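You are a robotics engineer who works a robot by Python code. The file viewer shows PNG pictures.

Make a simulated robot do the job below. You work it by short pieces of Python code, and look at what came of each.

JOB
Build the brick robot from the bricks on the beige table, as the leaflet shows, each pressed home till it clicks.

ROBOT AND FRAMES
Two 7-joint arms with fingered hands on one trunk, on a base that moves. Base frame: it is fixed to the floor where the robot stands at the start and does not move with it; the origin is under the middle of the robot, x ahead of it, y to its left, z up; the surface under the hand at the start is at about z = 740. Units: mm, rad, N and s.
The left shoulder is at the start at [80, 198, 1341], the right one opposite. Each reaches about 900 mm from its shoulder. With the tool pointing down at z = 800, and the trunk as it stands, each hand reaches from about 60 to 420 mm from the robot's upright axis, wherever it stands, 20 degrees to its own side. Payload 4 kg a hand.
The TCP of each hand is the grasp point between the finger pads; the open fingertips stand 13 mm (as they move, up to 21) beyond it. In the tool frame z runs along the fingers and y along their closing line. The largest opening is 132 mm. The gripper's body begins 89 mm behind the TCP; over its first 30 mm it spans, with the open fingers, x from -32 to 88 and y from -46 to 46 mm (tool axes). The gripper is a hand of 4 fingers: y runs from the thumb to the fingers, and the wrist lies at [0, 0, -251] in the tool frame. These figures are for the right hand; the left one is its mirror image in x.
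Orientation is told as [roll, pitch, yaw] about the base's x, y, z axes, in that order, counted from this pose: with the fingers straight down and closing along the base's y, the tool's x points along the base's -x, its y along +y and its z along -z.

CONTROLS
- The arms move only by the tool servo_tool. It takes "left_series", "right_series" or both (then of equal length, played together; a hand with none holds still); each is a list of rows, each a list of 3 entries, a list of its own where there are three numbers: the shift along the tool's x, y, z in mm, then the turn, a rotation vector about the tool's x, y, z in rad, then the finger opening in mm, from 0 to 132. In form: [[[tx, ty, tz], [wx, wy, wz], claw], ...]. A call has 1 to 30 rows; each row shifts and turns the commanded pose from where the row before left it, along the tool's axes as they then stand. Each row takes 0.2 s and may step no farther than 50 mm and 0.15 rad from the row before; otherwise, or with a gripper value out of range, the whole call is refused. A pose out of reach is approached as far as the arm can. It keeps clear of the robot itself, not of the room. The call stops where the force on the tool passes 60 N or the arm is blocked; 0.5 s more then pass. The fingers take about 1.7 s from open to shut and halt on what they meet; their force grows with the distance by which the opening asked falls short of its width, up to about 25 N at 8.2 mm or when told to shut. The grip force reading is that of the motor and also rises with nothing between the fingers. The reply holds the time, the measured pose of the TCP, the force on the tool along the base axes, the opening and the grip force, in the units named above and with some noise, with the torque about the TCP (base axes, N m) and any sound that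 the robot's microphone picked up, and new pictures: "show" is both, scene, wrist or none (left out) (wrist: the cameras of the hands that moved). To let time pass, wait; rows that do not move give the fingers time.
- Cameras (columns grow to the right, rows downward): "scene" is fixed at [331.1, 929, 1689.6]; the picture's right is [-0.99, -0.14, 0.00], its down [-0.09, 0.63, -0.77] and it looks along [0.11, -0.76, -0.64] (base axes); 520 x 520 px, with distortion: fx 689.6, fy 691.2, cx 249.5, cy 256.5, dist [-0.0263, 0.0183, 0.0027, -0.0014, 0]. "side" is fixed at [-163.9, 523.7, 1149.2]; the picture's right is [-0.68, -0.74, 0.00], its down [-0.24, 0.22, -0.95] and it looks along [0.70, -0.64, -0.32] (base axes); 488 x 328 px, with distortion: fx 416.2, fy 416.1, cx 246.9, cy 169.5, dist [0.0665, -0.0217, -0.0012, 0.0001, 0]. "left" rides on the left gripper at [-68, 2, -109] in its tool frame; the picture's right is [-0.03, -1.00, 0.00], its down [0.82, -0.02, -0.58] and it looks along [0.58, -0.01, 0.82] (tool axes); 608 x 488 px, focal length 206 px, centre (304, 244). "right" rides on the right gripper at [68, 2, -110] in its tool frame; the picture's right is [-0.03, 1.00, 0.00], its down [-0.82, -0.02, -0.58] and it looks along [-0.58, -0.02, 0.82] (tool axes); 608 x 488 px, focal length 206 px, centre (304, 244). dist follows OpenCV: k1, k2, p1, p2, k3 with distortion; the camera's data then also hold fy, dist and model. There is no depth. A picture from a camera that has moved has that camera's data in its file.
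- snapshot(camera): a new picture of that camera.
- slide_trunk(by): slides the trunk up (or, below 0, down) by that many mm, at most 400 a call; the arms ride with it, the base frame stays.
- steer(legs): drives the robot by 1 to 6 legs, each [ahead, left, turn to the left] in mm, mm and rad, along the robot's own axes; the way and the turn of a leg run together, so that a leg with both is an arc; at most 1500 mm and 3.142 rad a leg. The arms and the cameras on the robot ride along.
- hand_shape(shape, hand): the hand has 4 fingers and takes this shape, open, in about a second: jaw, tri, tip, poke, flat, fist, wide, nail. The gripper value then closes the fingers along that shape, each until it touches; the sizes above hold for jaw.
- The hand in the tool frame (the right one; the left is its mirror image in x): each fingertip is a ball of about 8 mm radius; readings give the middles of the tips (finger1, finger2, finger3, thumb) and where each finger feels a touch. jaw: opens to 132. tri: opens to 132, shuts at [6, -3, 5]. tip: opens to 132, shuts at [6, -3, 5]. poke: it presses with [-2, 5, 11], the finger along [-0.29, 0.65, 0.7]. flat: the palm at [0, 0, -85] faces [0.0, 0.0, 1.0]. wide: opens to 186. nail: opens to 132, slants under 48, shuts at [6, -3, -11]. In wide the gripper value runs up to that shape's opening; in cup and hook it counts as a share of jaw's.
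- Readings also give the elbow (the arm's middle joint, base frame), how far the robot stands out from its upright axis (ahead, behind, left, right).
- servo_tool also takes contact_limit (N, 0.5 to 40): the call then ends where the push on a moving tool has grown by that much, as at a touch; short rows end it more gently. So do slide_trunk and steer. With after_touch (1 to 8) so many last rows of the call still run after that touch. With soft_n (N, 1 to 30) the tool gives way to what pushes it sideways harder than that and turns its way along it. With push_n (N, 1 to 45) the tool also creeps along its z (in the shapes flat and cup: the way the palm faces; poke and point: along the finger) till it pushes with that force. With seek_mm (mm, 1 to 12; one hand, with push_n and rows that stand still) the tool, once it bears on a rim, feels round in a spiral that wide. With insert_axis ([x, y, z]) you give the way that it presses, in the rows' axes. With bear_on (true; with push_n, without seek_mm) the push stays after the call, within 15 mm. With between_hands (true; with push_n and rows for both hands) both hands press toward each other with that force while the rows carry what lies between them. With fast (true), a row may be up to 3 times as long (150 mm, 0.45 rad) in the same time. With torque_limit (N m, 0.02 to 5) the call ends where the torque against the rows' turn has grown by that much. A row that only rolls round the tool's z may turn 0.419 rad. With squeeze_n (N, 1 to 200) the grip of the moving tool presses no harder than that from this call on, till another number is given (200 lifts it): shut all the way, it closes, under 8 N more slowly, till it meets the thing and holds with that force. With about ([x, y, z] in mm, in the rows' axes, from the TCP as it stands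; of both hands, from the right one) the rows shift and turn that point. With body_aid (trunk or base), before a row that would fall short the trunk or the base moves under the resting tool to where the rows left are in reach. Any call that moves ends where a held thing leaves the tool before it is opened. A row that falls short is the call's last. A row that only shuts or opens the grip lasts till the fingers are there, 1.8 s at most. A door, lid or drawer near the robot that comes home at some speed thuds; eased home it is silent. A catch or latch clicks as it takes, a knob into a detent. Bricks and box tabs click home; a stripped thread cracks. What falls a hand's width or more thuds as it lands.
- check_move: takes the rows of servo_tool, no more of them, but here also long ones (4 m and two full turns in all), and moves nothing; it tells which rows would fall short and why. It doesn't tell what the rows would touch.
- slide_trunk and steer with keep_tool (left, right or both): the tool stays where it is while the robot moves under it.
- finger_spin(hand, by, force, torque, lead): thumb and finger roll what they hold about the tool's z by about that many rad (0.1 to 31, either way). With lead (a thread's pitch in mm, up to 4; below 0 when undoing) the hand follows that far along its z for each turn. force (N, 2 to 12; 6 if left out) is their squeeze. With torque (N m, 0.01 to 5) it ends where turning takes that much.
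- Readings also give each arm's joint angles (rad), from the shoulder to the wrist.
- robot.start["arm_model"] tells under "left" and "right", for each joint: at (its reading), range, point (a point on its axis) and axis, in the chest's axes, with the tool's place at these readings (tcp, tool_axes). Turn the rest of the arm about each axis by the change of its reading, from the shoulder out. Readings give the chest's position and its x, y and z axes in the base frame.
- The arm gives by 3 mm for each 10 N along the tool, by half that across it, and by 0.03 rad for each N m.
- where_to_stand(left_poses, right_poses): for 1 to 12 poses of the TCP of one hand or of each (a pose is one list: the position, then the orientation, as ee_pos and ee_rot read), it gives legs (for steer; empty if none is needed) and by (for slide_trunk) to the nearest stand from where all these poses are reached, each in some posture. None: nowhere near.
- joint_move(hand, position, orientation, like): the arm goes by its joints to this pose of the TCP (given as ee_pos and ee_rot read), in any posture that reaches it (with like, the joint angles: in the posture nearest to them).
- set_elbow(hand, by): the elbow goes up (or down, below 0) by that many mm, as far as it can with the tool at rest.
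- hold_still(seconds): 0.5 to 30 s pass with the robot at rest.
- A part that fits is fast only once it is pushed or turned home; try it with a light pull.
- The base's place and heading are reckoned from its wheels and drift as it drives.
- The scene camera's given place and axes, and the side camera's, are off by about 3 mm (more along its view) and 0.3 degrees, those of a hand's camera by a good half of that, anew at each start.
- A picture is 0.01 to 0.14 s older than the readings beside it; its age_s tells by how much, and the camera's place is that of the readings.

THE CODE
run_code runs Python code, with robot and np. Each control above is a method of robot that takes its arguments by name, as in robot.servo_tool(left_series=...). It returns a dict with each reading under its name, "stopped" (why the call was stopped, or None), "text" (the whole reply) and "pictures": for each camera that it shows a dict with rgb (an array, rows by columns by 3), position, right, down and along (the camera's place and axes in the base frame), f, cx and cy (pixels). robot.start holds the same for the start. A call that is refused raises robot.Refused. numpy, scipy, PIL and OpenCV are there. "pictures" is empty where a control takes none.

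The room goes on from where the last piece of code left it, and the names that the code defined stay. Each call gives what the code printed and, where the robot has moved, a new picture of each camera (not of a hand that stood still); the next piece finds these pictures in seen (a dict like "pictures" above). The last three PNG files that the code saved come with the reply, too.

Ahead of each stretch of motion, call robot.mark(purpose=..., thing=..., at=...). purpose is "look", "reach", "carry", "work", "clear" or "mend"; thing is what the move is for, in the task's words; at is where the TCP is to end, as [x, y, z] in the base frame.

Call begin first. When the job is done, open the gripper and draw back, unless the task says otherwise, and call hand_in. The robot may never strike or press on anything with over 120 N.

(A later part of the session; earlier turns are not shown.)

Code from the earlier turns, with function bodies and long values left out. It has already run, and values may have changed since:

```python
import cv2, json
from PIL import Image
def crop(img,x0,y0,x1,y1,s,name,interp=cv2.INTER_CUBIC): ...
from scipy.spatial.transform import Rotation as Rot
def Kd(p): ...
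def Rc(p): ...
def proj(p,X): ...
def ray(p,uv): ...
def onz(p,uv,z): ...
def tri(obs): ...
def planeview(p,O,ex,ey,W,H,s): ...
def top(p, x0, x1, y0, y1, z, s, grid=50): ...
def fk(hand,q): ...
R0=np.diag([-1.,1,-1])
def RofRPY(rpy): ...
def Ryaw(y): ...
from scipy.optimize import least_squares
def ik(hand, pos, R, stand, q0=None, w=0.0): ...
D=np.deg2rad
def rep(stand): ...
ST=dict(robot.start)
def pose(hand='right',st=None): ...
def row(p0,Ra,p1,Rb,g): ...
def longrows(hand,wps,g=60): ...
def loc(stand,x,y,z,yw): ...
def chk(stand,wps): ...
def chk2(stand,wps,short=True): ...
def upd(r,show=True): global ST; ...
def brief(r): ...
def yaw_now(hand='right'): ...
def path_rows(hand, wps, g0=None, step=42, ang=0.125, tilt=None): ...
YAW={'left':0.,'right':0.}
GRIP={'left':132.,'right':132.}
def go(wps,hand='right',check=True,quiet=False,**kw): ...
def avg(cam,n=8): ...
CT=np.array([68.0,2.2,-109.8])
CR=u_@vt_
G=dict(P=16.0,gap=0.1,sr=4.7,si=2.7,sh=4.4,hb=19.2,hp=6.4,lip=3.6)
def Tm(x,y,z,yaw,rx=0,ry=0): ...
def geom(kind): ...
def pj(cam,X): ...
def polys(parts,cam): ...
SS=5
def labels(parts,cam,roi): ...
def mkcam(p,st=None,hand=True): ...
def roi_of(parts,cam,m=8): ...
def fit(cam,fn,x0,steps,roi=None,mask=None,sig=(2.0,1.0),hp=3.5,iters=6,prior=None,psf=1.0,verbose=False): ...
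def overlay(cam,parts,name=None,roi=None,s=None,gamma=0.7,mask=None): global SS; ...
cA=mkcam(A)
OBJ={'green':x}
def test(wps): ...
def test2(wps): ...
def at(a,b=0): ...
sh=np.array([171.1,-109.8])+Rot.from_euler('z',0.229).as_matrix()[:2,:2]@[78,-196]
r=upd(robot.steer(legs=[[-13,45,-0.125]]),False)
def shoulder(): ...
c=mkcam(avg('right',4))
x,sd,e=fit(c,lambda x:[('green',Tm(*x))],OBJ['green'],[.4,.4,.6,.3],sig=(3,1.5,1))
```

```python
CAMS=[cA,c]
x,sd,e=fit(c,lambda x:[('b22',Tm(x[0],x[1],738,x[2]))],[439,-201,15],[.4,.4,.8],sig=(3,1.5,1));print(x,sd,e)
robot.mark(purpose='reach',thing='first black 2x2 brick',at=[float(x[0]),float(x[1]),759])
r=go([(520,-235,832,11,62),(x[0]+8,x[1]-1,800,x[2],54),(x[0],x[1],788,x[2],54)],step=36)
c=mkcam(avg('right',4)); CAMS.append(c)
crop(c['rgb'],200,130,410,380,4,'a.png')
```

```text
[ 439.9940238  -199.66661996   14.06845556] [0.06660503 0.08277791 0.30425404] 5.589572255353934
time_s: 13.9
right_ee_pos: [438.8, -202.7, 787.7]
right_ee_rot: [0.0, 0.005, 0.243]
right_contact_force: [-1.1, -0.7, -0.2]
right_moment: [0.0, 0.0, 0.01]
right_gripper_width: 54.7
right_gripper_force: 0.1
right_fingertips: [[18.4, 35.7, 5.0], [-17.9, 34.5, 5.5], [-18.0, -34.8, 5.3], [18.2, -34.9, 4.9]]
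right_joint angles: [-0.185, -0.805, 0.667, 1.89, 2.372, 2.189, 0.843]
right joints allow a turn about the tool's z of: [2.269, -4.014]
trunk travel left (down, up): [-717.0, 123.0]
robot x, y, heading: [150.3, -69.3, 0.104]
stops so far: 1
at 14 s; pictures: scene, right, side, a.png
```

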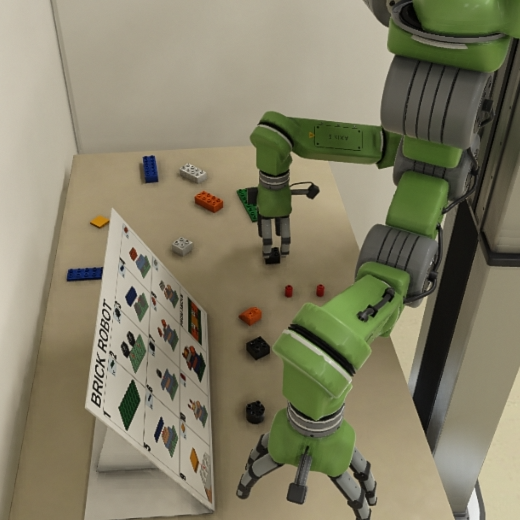

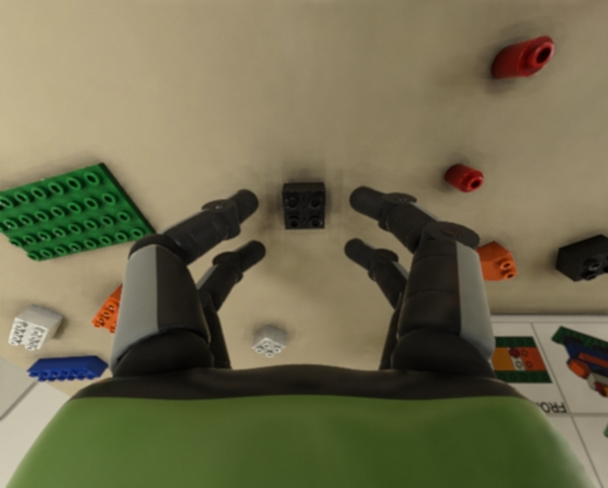

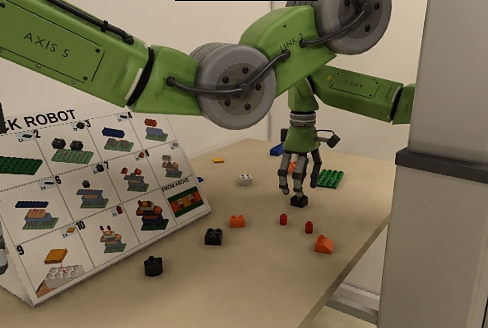

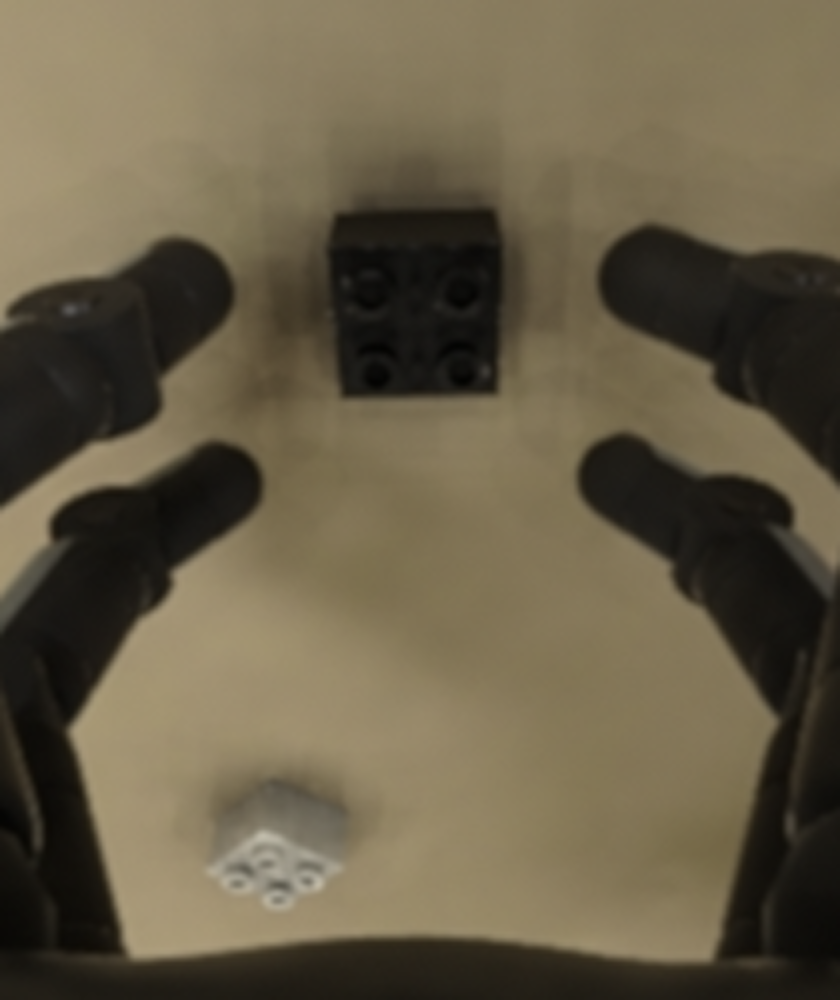

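```python
import inspect
src=inspect.getsource(fit) if False else None
GAM=[1.0]
def fit(cam,fn,x0,steps,roi=None,mask=None,sig=(2.0,1.0),hp=3.5,iters=6,prior=None,psf=1.0,verbose=False):
    x=np.array(x0,float);steps=np.array(steps,float)
    roi=roi or roi_of(fn(x),cam); X0,Y0,X1,Y1=roi;h,w=Y1-Y0,X1-X0
    raw=cam['f32'][Y0:Y1,X0:X1]; I=(((raw+2)/150)**GAM[0]*150/GAM[0]).astype(np.float32)
    M=np.ones((h,w),np.float32) if mask is None else mask[Y0:Y1,X0:X1].astype(np.float32)
    idx=(np.arange(h*SS)[:,None]//SS)*w+(np.arange(w*SS)[None,:]//SS)
    gb=lambda a,s: a if s<0.05 else cv2.GaussianBlur(a,(0,0),s).reshape(a.shape)
    W0=np.clip(((gb(raw.max(2),2.5)+2)/150)**(2*(1-GAM[0])),0.2,12).ravel() if GAM[0]>1 else np.ones(h*w)
    for sg in sig:
        ex=np.sqrt(max(sg*sg-1,0)); hs=hp*max(1,sg/1.2)
        den=gb(M,hs)[...,None]+1e-4; de=gb(M,ex)[...,None]+1e-4
        def HP(a):
            a=gb(a*M[...,None],ex)/de
            return (a-gb(a*M[...,None],hs)/den)*M[...,None]
        Y=HP(I).reshape(-1,3); Wt=W0.astype(np.float32)
        for it in range(iters):
            L=labels(fn(x),cam,roi); us=np.flatnonzero(np.bincount(L.ravel(),minlength=256)); lut=np.zeros(256,int);lut[us]=np.arange(len(us))
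            B=np.bincount((idx*len(us)+lut[L]).ravel(),minlength=h*w*len(us)).reshape(h,w,len(us)).astype(np.float32)/SS**2
            Bb=gb(B,psf); Bh=HP(Bb).reshape(h*w,-1)
            mean=((Bb*M[...,None]).reshape(h*w,-1).T@I.reshape(-1,3))/((Bb*M[...,None]).sum((0,1))[:,None]+1e-3)
            Aw=Bh*Wt[:,None]; Hh=Aw.T@Bh+0.15*np.eye(len(us)); col=np.linalg.solve(Hh,Aw.T@Y+0.15*mean)
            res=Y-Bh@col; e=np.linalg.norm(res,axis=1)*np.sqrt(W0); sc=max(np.percentile(e[M.ravel()>0],85),2.0); Wt=(W0/(1+(e/(1.5*sc))**2)).astype(np.float32)
            cl=np.tile(col.mean(0),(256,1)).astype(np.float32);cl[us]=col
            def syn(xx): return HP(gb(cv2.resize(cl[labels(fn(xx),cam,roi)],(w,h),interpolation=cv2.INTER_AREA),psf)).reshape(-1,3)
            J=[]
            for k in range(len(x)):
                d=np.zeros(len(x));d[k]=steps[k]; j=(syn(x+d)-syn(x-d))/2
                j=j-Bh@np.linalg.solve(Hh,Aw.T@j); J.append(j.ravel())
            J=np.array(J).T;W3=np.repeat(Wt,3); s2=sc**2*12
            Hs=(J*W3[:,None]).T@J/s2; g=(J*W3[:,None]).T@res.ravel()/s2
            if prior is not None:
                pm,ps=prior; pw=(steps/np.array(ps,float))**2; Hs=Hs+np.diag(pw); g=g+pw*(np.array(pm)-x)/steps
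            dx=np.linalg.solve(Hs+1e-3*np.eye(len(x)),g); dx/=max(1,np.abs(dx).max()/6); x=x+dx*steps
            if verbose: print(sg,x.round(2),sc)
            if np.abs(dx).max()<0.08: break
    sd=np.sqrt(np.diag(np.linalg.inv(Hs+1e-6*np.eye(len(x)))))*steps
    return x,sd,float(np.sqrt((e[M.ravel()>0]**2).mean())/np.sqrt((np.linalg.norm(Y,axis=1)**2*W0)[M.ravel()>0].mean()))
np.set_printoptions(precision=2,suppress=True,linewidth=160)
def setG(**k):
    G.update(k); return []
G0=dict(G)
for gm in [0.5,1.0,2.2]:
    GAM[0]=gm
    for psf in [0.7,0.9,1.1]:
        x,sd,e=fit(CAMS[1],lambda x:setG(gap=x[4],sr=x[5],si=x[6],sh=x[7])+[('green',Tm(*x[:4]))],[498.4,-395,737.4,-64,0.1,4.7,2.7,4.4],[.3,.3,.5,.3,.3,.3,.3,.5],sig=(1,),psf=psf);G.update(G0)
        print(gm,psf,x,round(e,3))
        x,sd,e=fit(c,lambda x:setG(gap=x[3])+[('b22',Tm(x[0],x[1],738.5,x[2]))],[439.5,-201,14,0.1],[.3,.3,.6,.3],sig=(2,1,),psf=psf);G.update(G0)
        print('    black',x,round(e,3))
```

```text
0.5 0.7 [ 498.25 -394.88  738.6   -64.12    0.76    4.86    2.39    4.16] 0.518
    black [ 439.34 -201.63   13.91    0.65] 0.494
0.5 0.9 [ 498.23 -394.86  738.34  -64.11    0.61    4.61    2.55    4.18] 0.498
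    black [ 439.34 -201.64   13.86    0.65] 0.495
0.5 1.1 [ 498.24 -394.86  738.57  -64.09    0.69    4.45    2.65    3.33] 0.489
    black [ 439.33 -201.64   13.81    0.65] 0.506
1.0 0.7 [ 498.24 -394.87  739.13  -64.14    0.61    4.82    2.52    3.62] 0.562
    black [ 439.37 -201.64   13.87    0.52] 0.518
1.0 0.9 [ 498.26 -394.88  738.64  -64.11    0.5     4.53    2.75    3.6 ] 0.545
    black [ 439.34 -201.64   13.91    0.5 ] 0.516
1.0 1.1 [ 498.27 -394.89  738.11  -64.08    0.41    4.27    2.99    3.91] 0.53
    black [ 439.32 -201.63   13.9     0.48] 0.525
2.2 0.7 [ 498.31 -394.98  737.88  -64.13   -0.06    4.72    2.82    4.81] 0.651
    black [ 439.34 -201.63   13.95    0.23] 0.618
2.2 0.9 [ 498.29 -394.89  738.19  -64.09   -0.11    4.39    3.08    4.18] 0.635
    black [ 439.31 -201.63   13.92    0.18] 0.608
2.2 1.1 [ 498.3  -394.83  737.84  -64.09   -0.31    4.18    3.24    4.35] 0.624
    black [ 439.27 -201.64   13.74    0.15] 0.607
at 14 s; pictures: none, as the robot has not moved
```

```python
GAM[0]=2.2; G.update(gap=0.1,sr=4.6,si=2.9,sh=4.4); G0=dict(G)
from scipy.ndimage import map_coordinates
def tipcal(c):
    ct={'position':CT,'R':CR,'f':c['f'],'cx':303.5,'cy':243.5}
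    lum=((c['f32'].mean(2)+2)/150)**2.2
    E=[];vis=c['rgb'].copy()
    for i,t in enumerate(c['tips']):
        uv=pj(ct,t); s=-np.sign(t[1])
        for a in D(np.arange(-75,25,6)):
            d=np.array([s*np.cos(a),np.sin(a)]); rr=np.arange(4,22,0.1); P_=uv+rr[:,None]*d
            v=map_coordinates(lum,[P_[:,1],P_[:,0]],order=1); lo=v[:20].mean(); k0=np.argmax(np.gradient(v)); hi=v[min(k0+28,len(v)-1)]
            k=np.argmax(v>(lo+hi)/2); E.append((i,P_[k]))
    def f(x):
        o=[]
        for i,uv in E:
            v=CR.T@np.array([(uv[0]-303.5)/c['f'],(uv[1]-243.5)/c['f'],1]);v/=np.linalg.norm(v)
            w=c['tips'][i]-(CT+x[:3]); o.append(np.linalg.norm(w-(w@v)*v)-x[3])
        return np.r_[o,x[:3]*0.1]
    s=least_squares(f,[0,0,0,8],loss='soft_l1',f_scale=0.3); print(s.x,np.std(s.fun)); return E,s.x
E,dx=tipcal(c)
im=cv2.resize(c['rgb'][170:280,210:400],None,fx=6,fy=6,interpolation=cv2.INTER_CUBIC)
for i,uv in E: cv2.circle(im,(int((uv[0]-210+.5)*6),int((uv[1]-170+.5)*6)),1,(0,255,255),-1)
ct={'position':CT,'R':CR,'f':c['f'],'cx':303.5,'cy':243.5}
for t in c['tips']:
    uv=pj(ct,t); cv2.circle(im,(int((uv[0]-210+.5)*6),int((uv[1]-170+.5)*6)),int(6*8*205.7/(CR[2]@(t-CT))),(255,255,0),1)
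Image.fromarray(im).save('a.png')
tipcal(CAMS[1])
outs=[]
for nm,kind,x0 in [('red2','red',[330,-102,0]),('red1','red',[393,-92,0]),('blackB','b22',[435,66,40]),('w22','b22',[635,-204,-30])]:
    x,sd,e=fit(c,lambda x:setG(hb=x[4])+[(kind,Tm(x[0],x[1],x[3],x[2]))],x0+[738.5,19.2],[.4,.4,1,.4,.4],sig=(4,2,1),psf=.85,prior=(x0+[738.5,19.2],[50,50,20,1,10]));print(nm,x,sd,e)
    OBJ[nm]=np.array([x[0],x[1],x[3],x[2]]); outs.append(cv2.resize(overlay(c,[(kind,Tm(*OBJ[nm]))]),(800,320)));G.update(G0)
Image.fromarray(np.vstack(outs)).save('b.png')
m=np.ones((488,608),bool); m[235:,125:]=0
x,sd,e=fit(c,lambda x:setG(hp=x[4],sh=x[5])+[('green',Tm(*x[:4]))],[498.4,-395,738,-64,6.4,4.4],[.3,.3,.5,.3,.4,.4],sig=(3,1.5,1),psf=.85,mask=m);print(x,sd,e)
overlay(c,[('green',Tm(*x[:4]))],'c.png');G.update(G0)
```

```text
[-1.53 -0.87  5.71  9.05] 0.4058717718390777
[-1.26 -0.97  4.57  9.19] 0.35557803753197736
red2 [ 330.15 -106.48   -4.59  739.07   19.43] [0.16 0.36 2.09 0.57 0.3 ] 0.49251153846246293
red1 [393.02 -94.81  18.52 738.73  19.04] [0.12 0.56 2.44 0.78 0.39] 0.5065555734595493
blackB [433.83  67.22  42.03 738.68  19.59] [0.32 1.16 0.81 0.71 0.27] 0.6040785768835588
w22 [ 626.01 -205.24  -29.09  738.82   21.81] [1.13 0.5  2.31 0.79 0.8 ] 0.8393123884846828
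[ 497.85 -396.78  737.94  -64.19    5.92    4.48] [0.07 0.09 0.13 0.04 0.1  0.08] 0.4363323241627888
at 14 s; pictures: a.png, b.png, c.png
```

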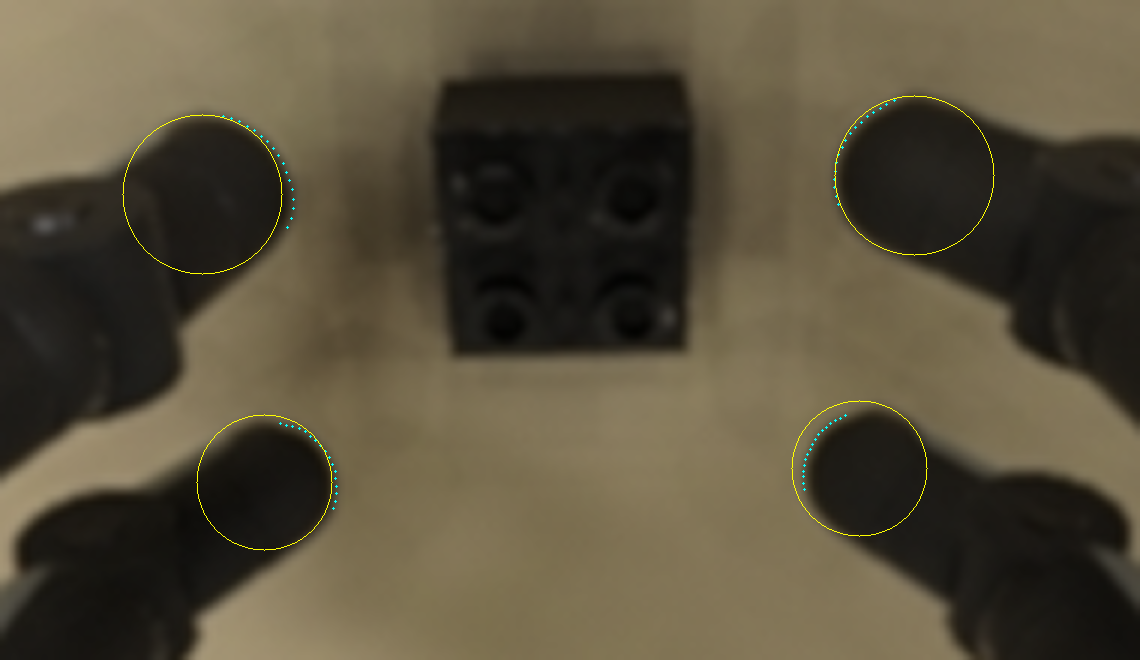

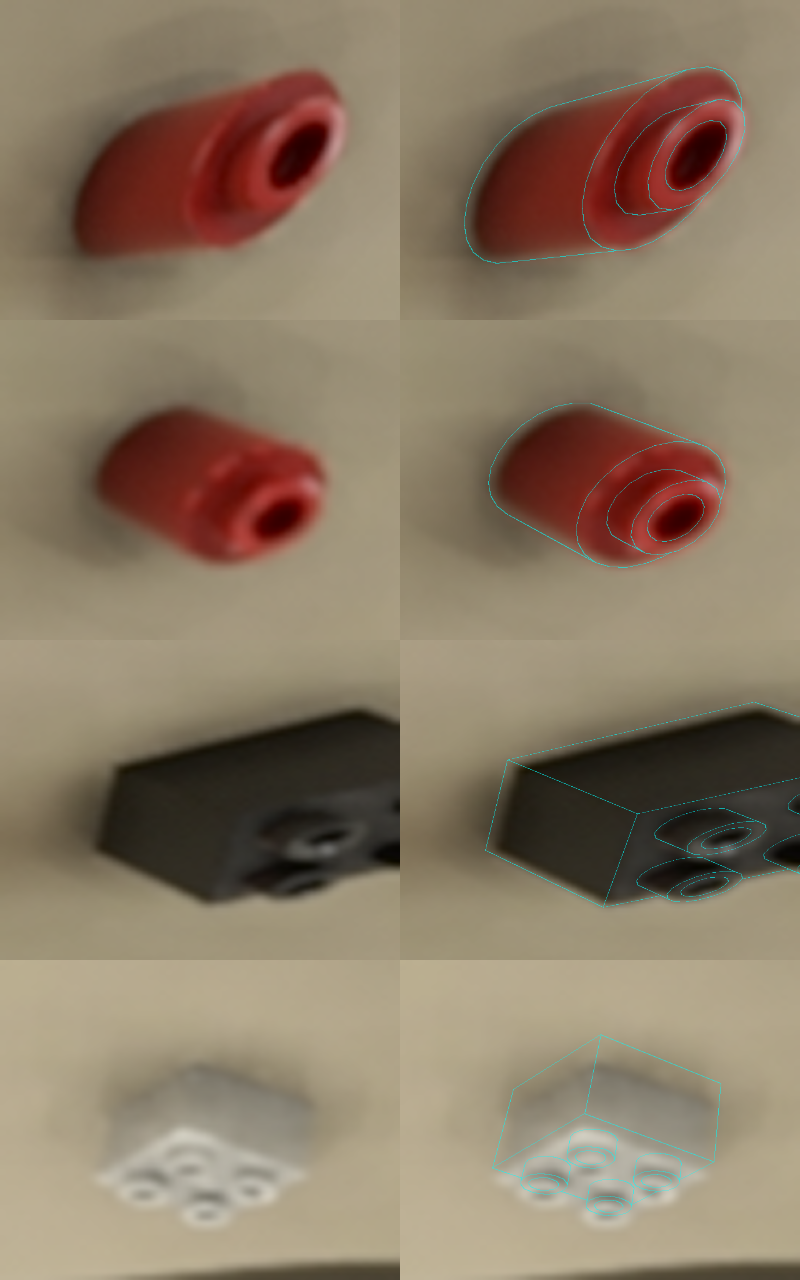

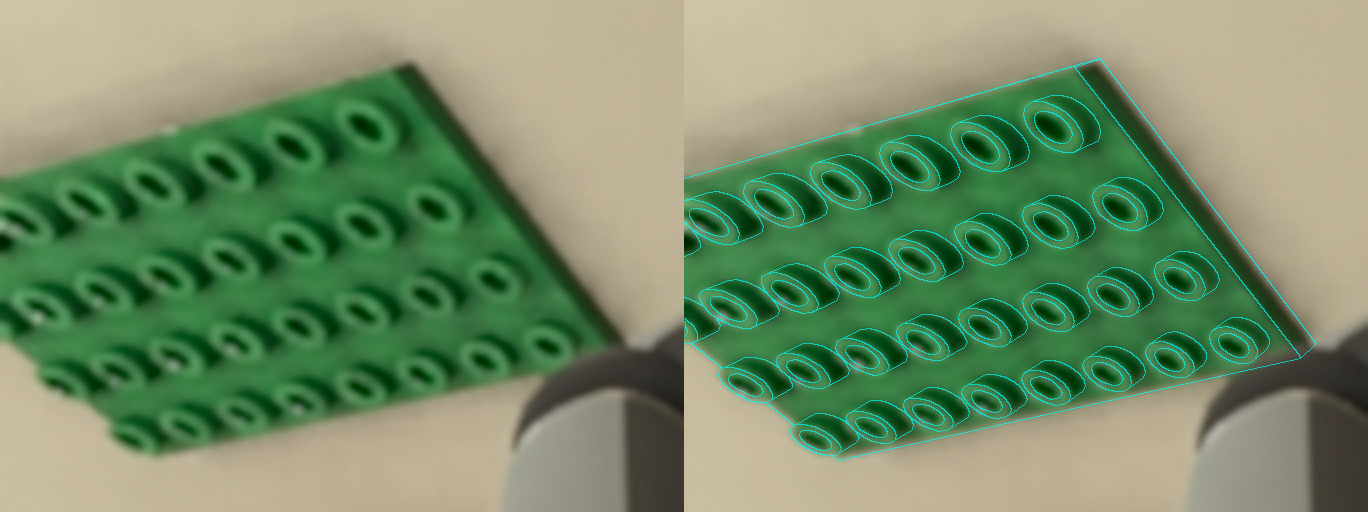

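```python
CT=np.array([68.0,1.4,-109.8]); ZT=738.3
c=mkcam(c)
def fitobj(c,kind,x0,z=None,mask=None,sig=(3,1.5,1),name='a.png',zsd=1.0):
    z=ZT if z is None else z
    x0=[x0[0],x0[1],z,x0[-1]]
    x,sd,e=fit(c,lambda x:[(kind,Tm(*x))],x0,[.3,.3,.4,.6 if kind!='red' else 3],sig=sig,psf=.85,mask=mask,prior=(x0,[30,30,zsd,20 if kind!='red' else .01]))
    print(kind,x,sd,round(e,2),'in tool',c['Rt'].T@(x[:3]-c['tcp']),'dyaw',round(x[3]-np.rad2deg(np.arctan2(c['Rt'][1,1],c['Rt'][0,1]))+90,2))
    if name: overlay(c,[(kind,Tm(*x))],name,mask=mask)
    return x
x=fitobj(c,'b22',[439.3,-201.6,14],zsd=0.5)
def still(g,n=1,**kw):
    GRIP['right']=g
    return upd(robot.servo_tool(right_series=[[[0,0,0],[0,0,0],g]]*n,**kw))
def grasp(p,yaw,gpre,squeeze=200,gend=0,via=None,step=16):
    rows=path_rows('right',(via or [])+[(*p,yaw,gpre)],step=step)
    rows+=[[[0,0,0],[0,0,0],gpre],[[0,0,0],[0,0,0],gend]]
    YAW['right']=yaw;GRIP['right']=gend
    return upd(robot.servo_tool(right_series=rows,squeeze_n=squeeze))
r=grasp([x[0],x[1],ZT+20],x[3],42)
c=mkcam(avg('right',4)); crop(c['rgb'],230,150,380,300,6,'b.png')
```

```text
b22 [ 439.72 -202.4   738.11   13.77] [0.21 0.12 0.4  0.52] 0.62 in tool [-1.22  0.07 49.59] dyaw -0.15
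time_s: 15.9
right_ee_pos: [440.3, -201.0, 759.0]
right_ee_rot: [0.001, -0.004, 0.246]
right_contact_force: [0.1, -0.8, -0.6]
right_mean force: [0.15, 0.25, 0.0]
right_moment: [0.0, 0.03, 0.0]
right_gripper_width: 27.5
right_gripper_force: 0.2
right_fingertips: [[18.0, 23.8, 4.9], [-18.3, 23.1, 5.4], [-17.3, -17.3, 5.6], [17.8, -21.4, 4.3]]
right_joint angles: [-0.185, -0.757, 0.583, 1.852, 2.449, 2.058, 0.92]
right joints allow a turn about the tool's z of: [2.094, -4.014]
trunk travel left (down, up): [-717.0, 123.0]
robot x, y, heading: [150.3, -69.3, 0.104]
stops so far: 1
at 16 s; pictures: scene, right, side, a.png, b.png
```

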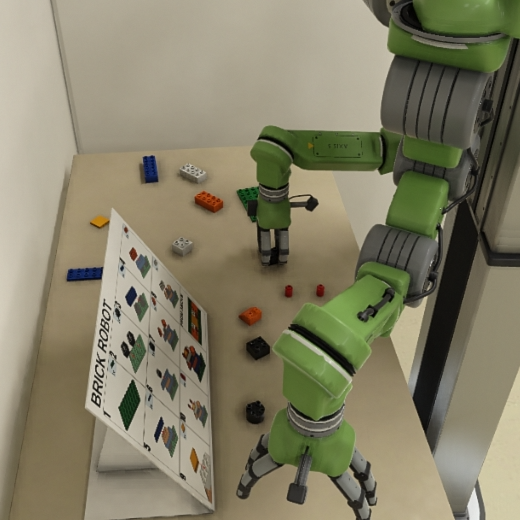

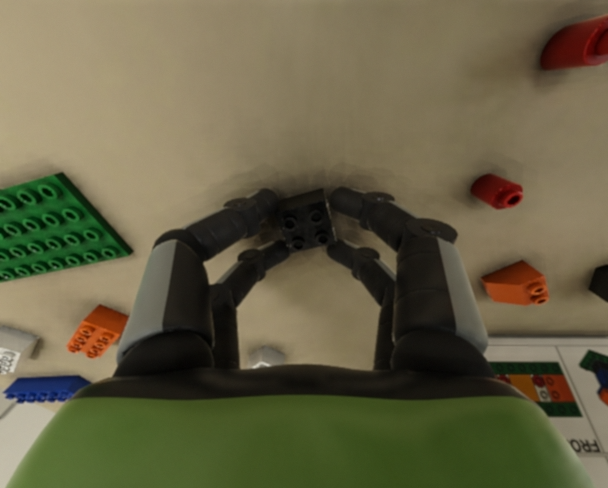

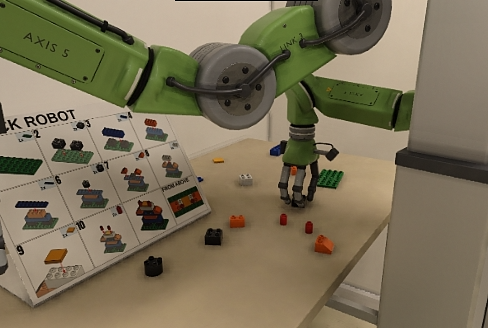

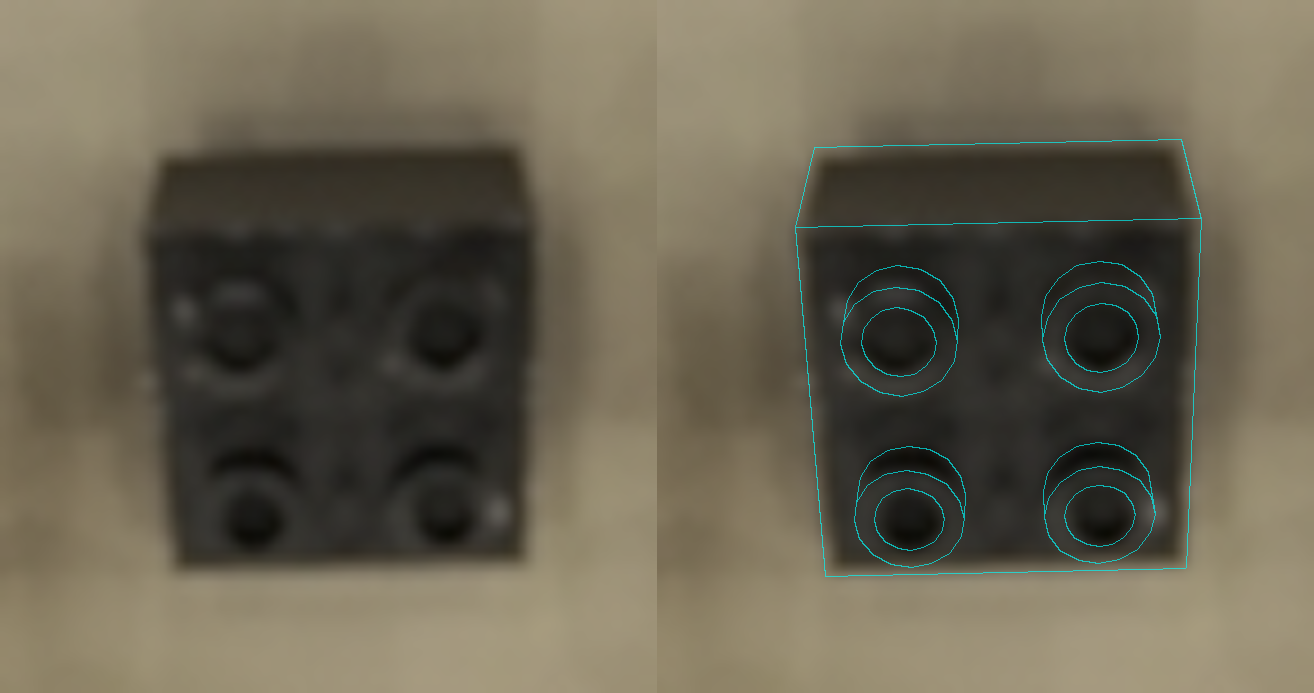

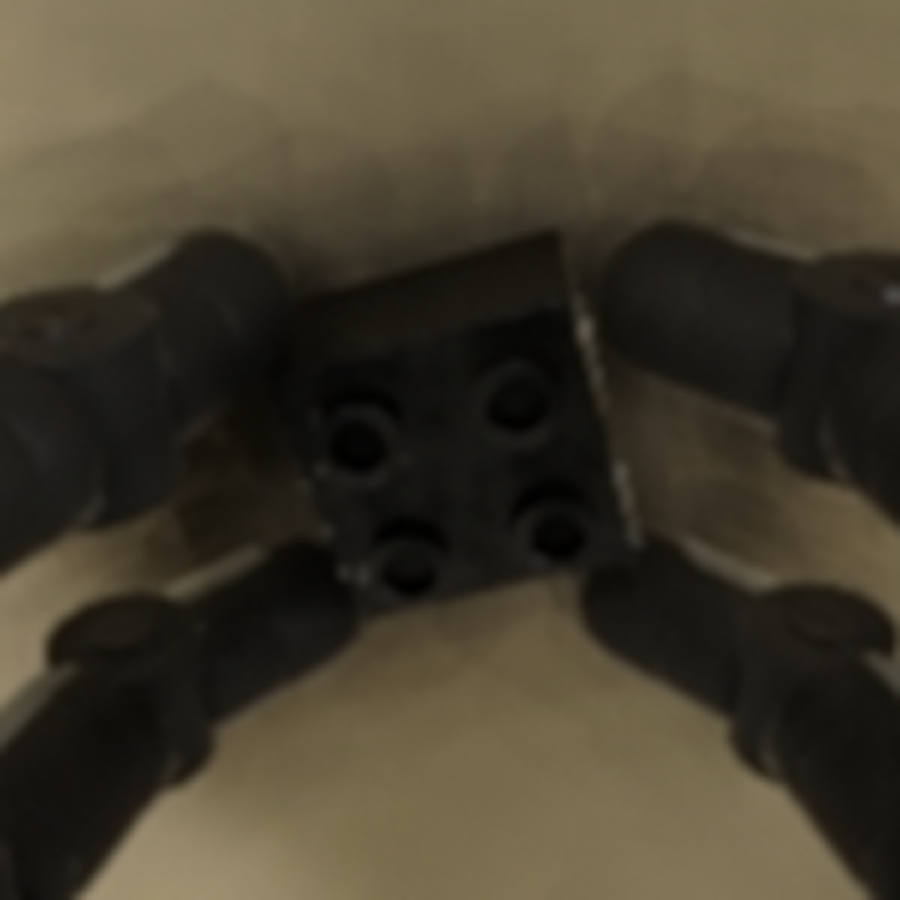

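```python
r=upd(robot.hold_still(seconds=0.5)); print(r['text'])
c=mkcam(avg('right',4)); crop(c['rgb'],230,150,380,300,6,'b.png')
```

```text
time_s: 16.4
right_ee_pos: [440.4, -200.9, 759.0]
right_ee_rot: [0.001, -0.004, 0.246]
right_contact_force: [0.2, 0.5, 0.1]
right_mean force: [0.28, -0.09, 0.09]
right_moment: [-0.01, 0.01, 0.01]
right_gripper_width: 25.3
right_gripper_force: 0.1
right_fingertips: [[17.9, 24.3, 5.1], [-18.3, 23.1, 5.4], [-18.0, -12.1, 5.1], [17.8, -21.4, 4.3]]
right_touch: [[15.9, 17.3, 4.6], -, [-15.8, -4.9, 4.6], -]
right_joint angles: [-0.185, -0.757, 0.583, 1.852, 2.449, 2.058, 0.92]
trunk travel left (down, up): [-717.0, 123.0]
robot x, y, heading: [150.3, -69.3, 0.104]
stops so far: 1
time_s: 16.4
left_ee_pos: [323.1, 466.9, 941.5]
left_ee_rot: [0.0, -0.002, 1.411]
left_contact_force: [0.7, 0.6, -0.1]
left_mean force: [0.05, 0.33, 0.13]
left_moment: [0.0, -0.01, -0.02]
left_gripper_width: 132.0
left_gripper_force: 0.1
left_shape: jaw
left_fingertips: [[-17.8, 73.5, 5.1], [17.9, 73.5, 4.6], [17.9, -73.6, 5.3], [-17.7, -73.3, 5.2]]
left_joint angles: [1.141, -0.557, 1.417, 1.194, 1.876, 2.829, -2.667]
left_elbow: [230.6, 195.3, 1082.4]
right_ee_pos: [440.4, -200.9, 759.0]
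right_ee_rot: [0.001, -0.004, 0.246]
right_contact_force: [0.2, 0.5, 0.1]
right_mean force: [0.28, -0.09, 0.09]
right_moment: [-0.01, 0.01, 0.01]
right_gripper_width: 25.3
right_gripper_force: 0.1
right_shape: tri
right_fingertips: [[17.9, 24.3, 5.1], [-18.3, 23.1, 5.4], [-18.0, -12.1, 5.1], [17.8, -21.4, 4.3]]
right_touch: [[15.9, 17.3, 4.6], -, [-15.8, -4.9, 4.6], -]
right_joint angles: [-0.185, -0.757, 0.583, 1.852, 2.449, 2.058, 0.92]
right_elbow: [144.6, -289.3, 1016.9]
trunk travel left (down, up): [-717.0, 123.0]
robot x, y, heading: [150.3, -69.3, 0.104]
stands out: [332.0, 275.0, 610.0, 280.0]
chest position: [150.4, -67.6, 1307.7]
chest axes: [[0.995, 0.0999, -0.0004], [-0.0999, 0.995, -0.0006], [0.0004, 0.0007, 1.0]]
stops so far: 1
at 17 s; pictures: scene, side, b.png
```

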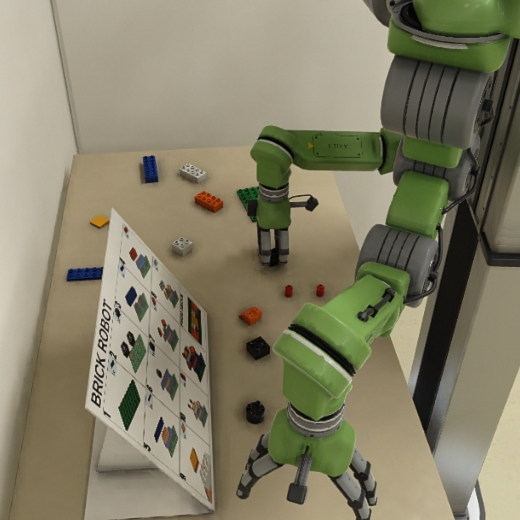

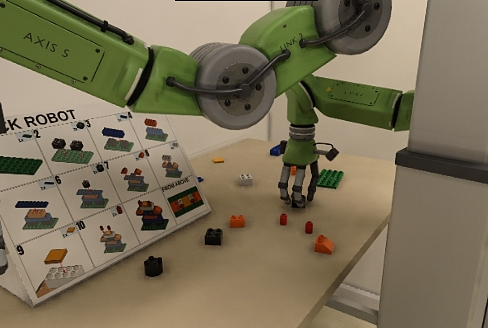

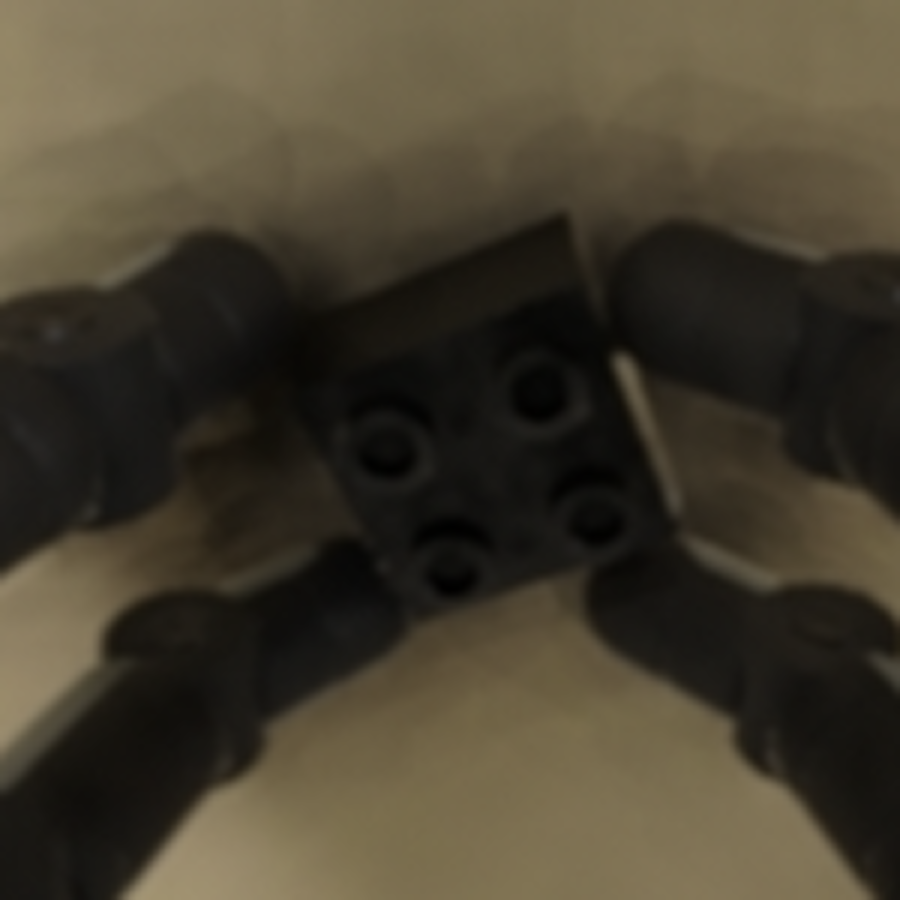

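```python
r=upd(robot.hold_still(seconds=0.5))
c=mkcam(avg('right',4)); crop(c['rgb'],230,150,380,300,6,'b.png')
```

```text
time_s: 17.4
right_ee_pos: [440.3, -200.9, 759.0]
right_ee_rot: [0.001, -0.004, 0.246]
right_contact_force: [0.2, 0.3, 0.7]
right_mean force: [0.22, 0.13, -0.24]
right_moment: [0.01, -0.01, 0.0]
right_gripper_width: 19.1
right_gripper_force: 24.7
right_fingertips: [[18.0, 16.6, 2.8], [-17.9, 11.1, 1.0], [-18.7, -5.7, 3.1], [18.9, -9.2, 0.6]]
right_touch: [[15.7, 13.6, 4.1], [-14.0, 6.5, 2.9], [-14.9, -3.2, 4.3], [15.1, -6.5, 0.6]]
right_joint angles: [-0.185, -0.757, 0.583, 1.852, 2.449, 2.058, 0.92]
trunk travel left (down, up): [-717.0, 123.0]
robot x, y, heading: [150.3, -69.3, 0.104]
stops so far: 1
at 17 s; pictures: scene, right, side, b.png
```

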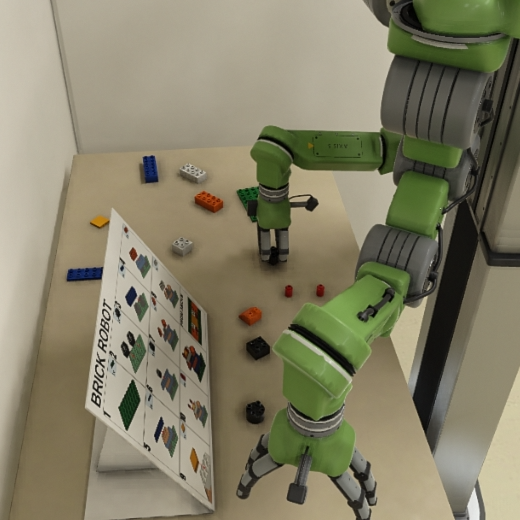

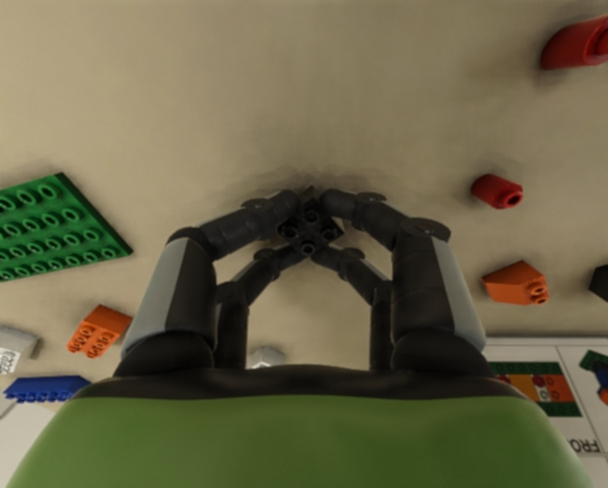

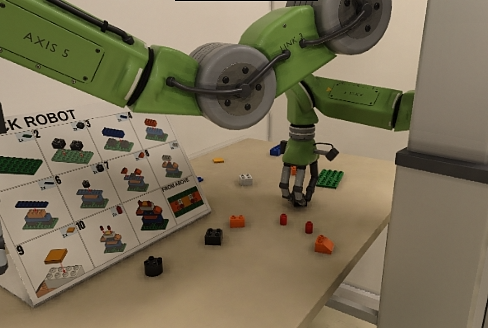

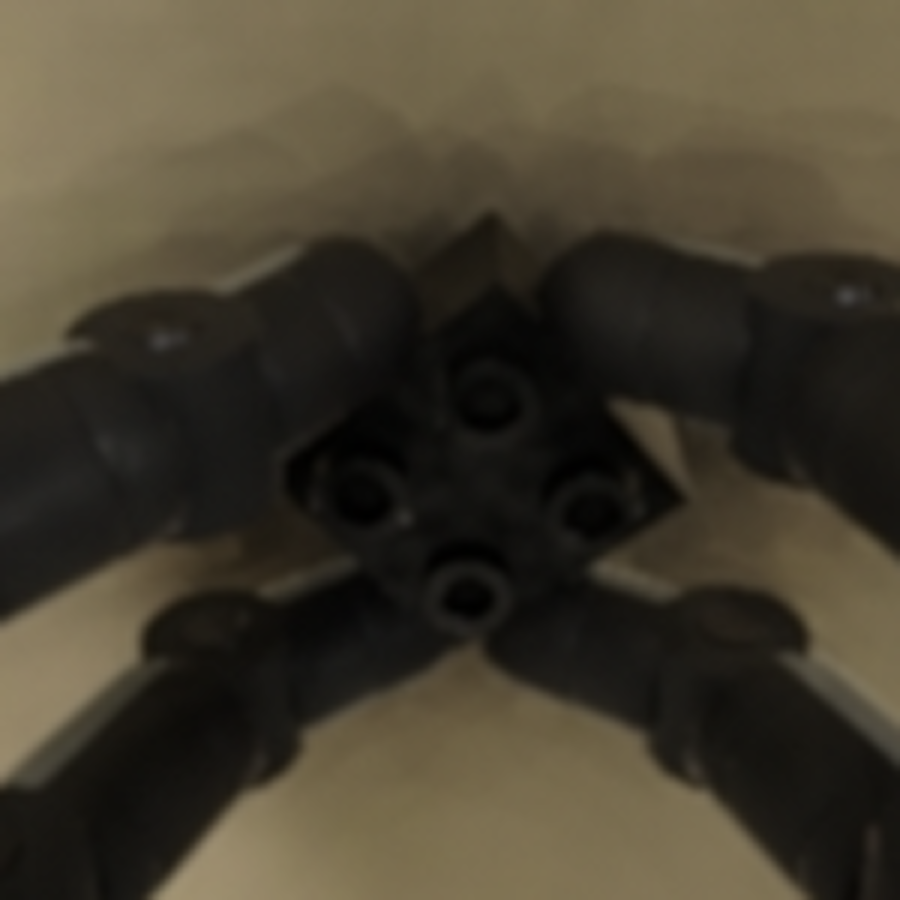

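```python
def fmask(c,r=9.3):
    ct={'position':CT,'R':CR,'f':c['f'],'cx':303.5,'cy':243.5}
    m=np.ones((488,608),np.uint8)
    for t in c['tips']:
        s=np.sign(t[1]) if abs(t[1])>0.1 else 1
        k=np.array([t[0],s*min(abs(t[1])+19,abs(t[1])*0.6+33),-13.]); k2=np.array([t[0],s*(abs(t[1])*0.35+36),-46.]); k3=np.array([t[0],s*32,-85.])
        for a,b,ra,rb in [(t,k,r,r+1),(k,k2,r+3.5,r+3.5),(k2,k3,r+4,r+4)]:
            for u in np.linspace(0,1,14):
                P_=a+(b-a)*u; uv=pj(ct,P_); d=CR[2]@(P_-CT); cv2.circle(m,(int(uv[0]*16),int(uv[1]*16)),int(16*(ra+(rb-ra)*u)*c['f']/d),0,-1,8,4)
    m[362:]=0
    return m>0
def Ttool(c):
    T=np.eye(4);T[:3,:3]=c['Rt']@R0;T[:3,3]=c['tcp'];return T   # 'hand frame': z up, x = yaw direction
def fithand(c,kind,h0,mask=None,extra=[],name='a.png',ps=(5,5,3,15,3,3),sig=(2,1)):
    m=fmask(c) if mask is None else mask
    H=Ttool(c)
    fn=lambda x:extra+[(kind,H@Tm(*x))]
    x,sd,e=fit(c,fn,h0,[.3,.3,.4,.7,1,1],sig=sig,psf=.85,mask=m,prior=(h0,ps),roi=roi_of(fn(h0)[-1:],c))
    print('in hand',kind,x,sd,round(e,2))
    if name: overlay(c,fn(x),name,mask=m,roi=roi_of(fn(x)[-1:],c,14))
    return x
h=fithand(c,'b22',[0,3,-18,-45,0,0])
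h=fithand(c,'b22',h)
```

```text
in hand b22 [ -2.28   3.02 -17.26 -53.67  -2.36  -0.19] [0.65 0.38 0.93 0.74 1.3  1.22] 0.84
in hand b22 [ -2.93   3.11 -17.36 -56.11  -3.19  -0.53] [0.66 0.34 0.91 0.58 1.9  1.49] 0.87
at 17 s; pictures: a.png
```

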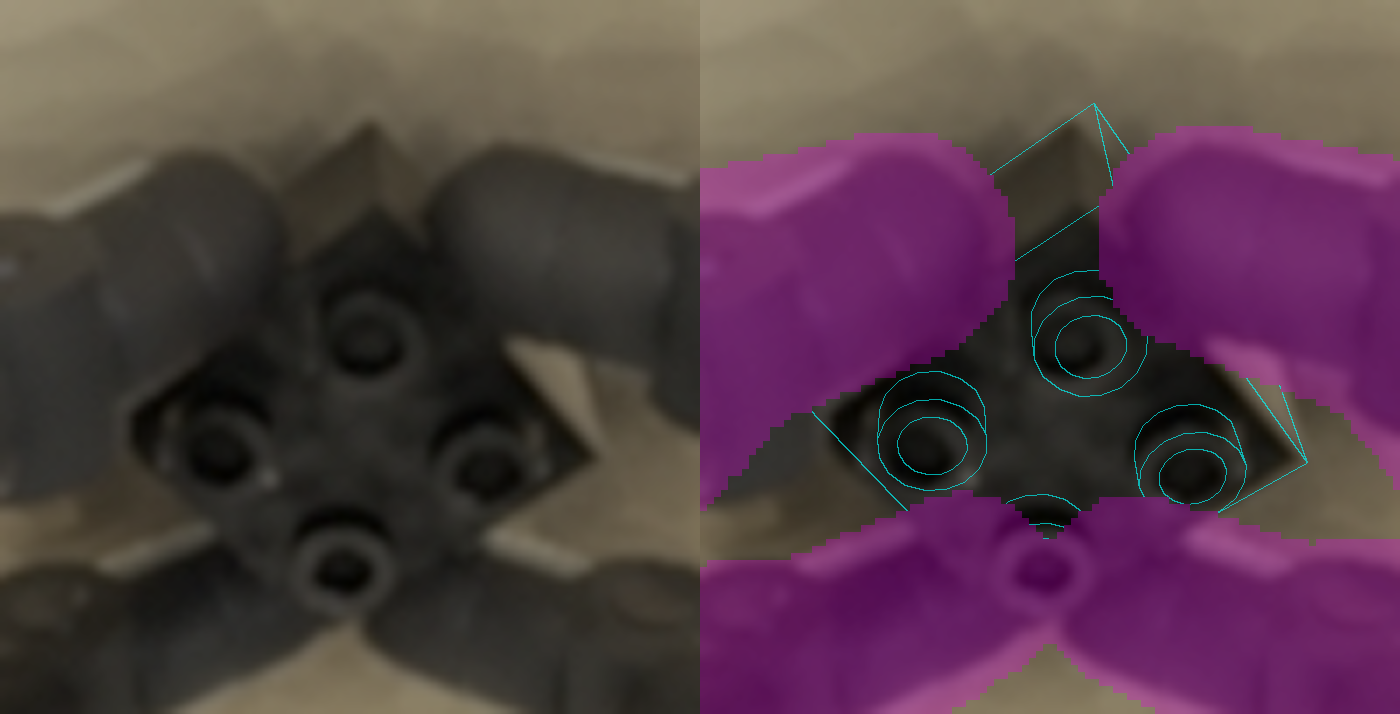

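```python
def fmask(c,r=8.8,which=None):
    ct={'position':CT,'R':CR,'f':c['f'],'cx':303.5,'cy':243.5}
    m=np.ones((488,608),np.uint8)
    for i,t in enumerate(c['tips']):
        if which is not None and i not in which: continue
        s=1 if i<2 else -1
        k=np.array([t[0],s*min(abs(t[1])+20,abs(t[1])*0.6+33),t[2]-13.]); k2=np.array([t[0],s*(abs(t[1])*0.35+42),-40.]); k3=np.array([t[0],s*32,-85.])
        for a,b,ra,rb in [(t,k,r,r),(k+[0,s*3,0],k2,r+2.5,r+3.5),(k2,k3,r+4,r+4)]:
            for u in np.linspace(0,1,14):
                P_=a+(b-a)*u; uv=pj(ct,P_); d=CR[2]@(P_-CT); cv2.circle(m,(int(uv[0]*16),int(uv[1]*16)),int(16*(ra+(rb-ra)*u)*c['f']/d),0,-1,8,4)
    m[362:]=0
    return m>0
def silh(c,parts,grow=0):
    m=np.zeros((488,608),np.uint8)
    for l,uv in polys(parts,c): cv2.fillPoly(m,[np.round(np.clip(uv,-3e3,3e3)*16).astype(np.int32)],1,8,4)
    if grow>0: m=cv2.dilate(m,cv2.getStructuringElement(cv2.MORPH_ELLIPSE,(2*grow+1,)*2))
    if grow<0: m=cv2.erode(m,cv2.getStructuringElement(cv2.MORPH_ELLIPSE,(-2*grow+1,)*2))
    return m>0
def fithand(c,kind,h0,extra=[],name='a.png',ps=(5,5,3,15,3,3),sig=(1.5,1),inner=False,gam=None,more=None):
    H=Ttool(c); fn=lambda x:extra+[(kind,H@Tm(*x),1e4)]; x=np.array(h0,float)
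    old=GAM[0]; GAM[0]=gam or old
    for k in range(2):
        ins=silh(c,fn(x)[-1:],-2)
        m=fmask(c,which=[0,3])&(fmask(c,which=[1,2])|ins)
        if inner: m&=ins
        if more is not None: m&=more
        x,sd,e=fit(c,fn,x,[.3,.3,.4,.7,1,1],sig=sig if k==0 else (1,),psf=.85,mask=m,prior=(h0,ps),roi=roi_of(fn(x)[-1:],c))
    GAM[0]=old
    print('in hand',kind,x,sd,round(e,2))
    if name: overlay(c,fn(x),name,mask=m,roi=roi_of(fn(x)[-1:],c,14))
    return x
def pnp(c,Xs,uvs,h0,ps=(50,50,50,50,5,5),sd=0.4):
    H=Ttool(c);Xs=np.array(Xs,float);uvs=np.array(uvs,float)
    def f(x):
        T=H@Tm(*x); return np.r_[((pj(c,Xs@T[:3,:3].T+T[:3,3])-uvs)/sd).ravel(),(x-h0)/np.array(ps)]
    s=least_squares(f,np.array(h0,float)); print('pnp',s.x,'rms',np.sqrt((s.fun[:-6]**2).mean())*sd); return s.x
uv=(np.array([(491,399),(362,497),(591,511),(466,595),(490,207),(497,283),(279,470),(693,498)])+.5)/6-.5+[230,150]
Xs=[(-8,-8,23.6),(8,-8,23.6),(-8,8,23.6),(8,8,23.6),(-15.9,-15.9,0),(-15.9,-15.9,19.2),(15.9,-15.9,19.2),(-15.9,15.9,19.2)]
h1=pnp(c,Xs,uv,[0,3,-18,-50,0,0])
h=fithand(c,'b22',h1,gam=0.5,inner=True)
h2=fithand(c,'b22',h1,gam=1.0,name='b.png')
```

```text
pnp [  0.49   4.13 -20.82 -49.71   1.27   0.84] rms 0.8064636007710405
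in hand b22 [  0.38   3.13 -19.3  -51.18   0.99  -1.37] [0.63 0.49 0.59 0.56 1.22 1.09] 0.57
in hand b22 [ -0.36   3.51 -19.04 -51.07   0.29   0.16] [0.47 0.31 0.44 0.44 0.94 0.86] 0.7
at 17 s; pictures: a.png, b.png
```

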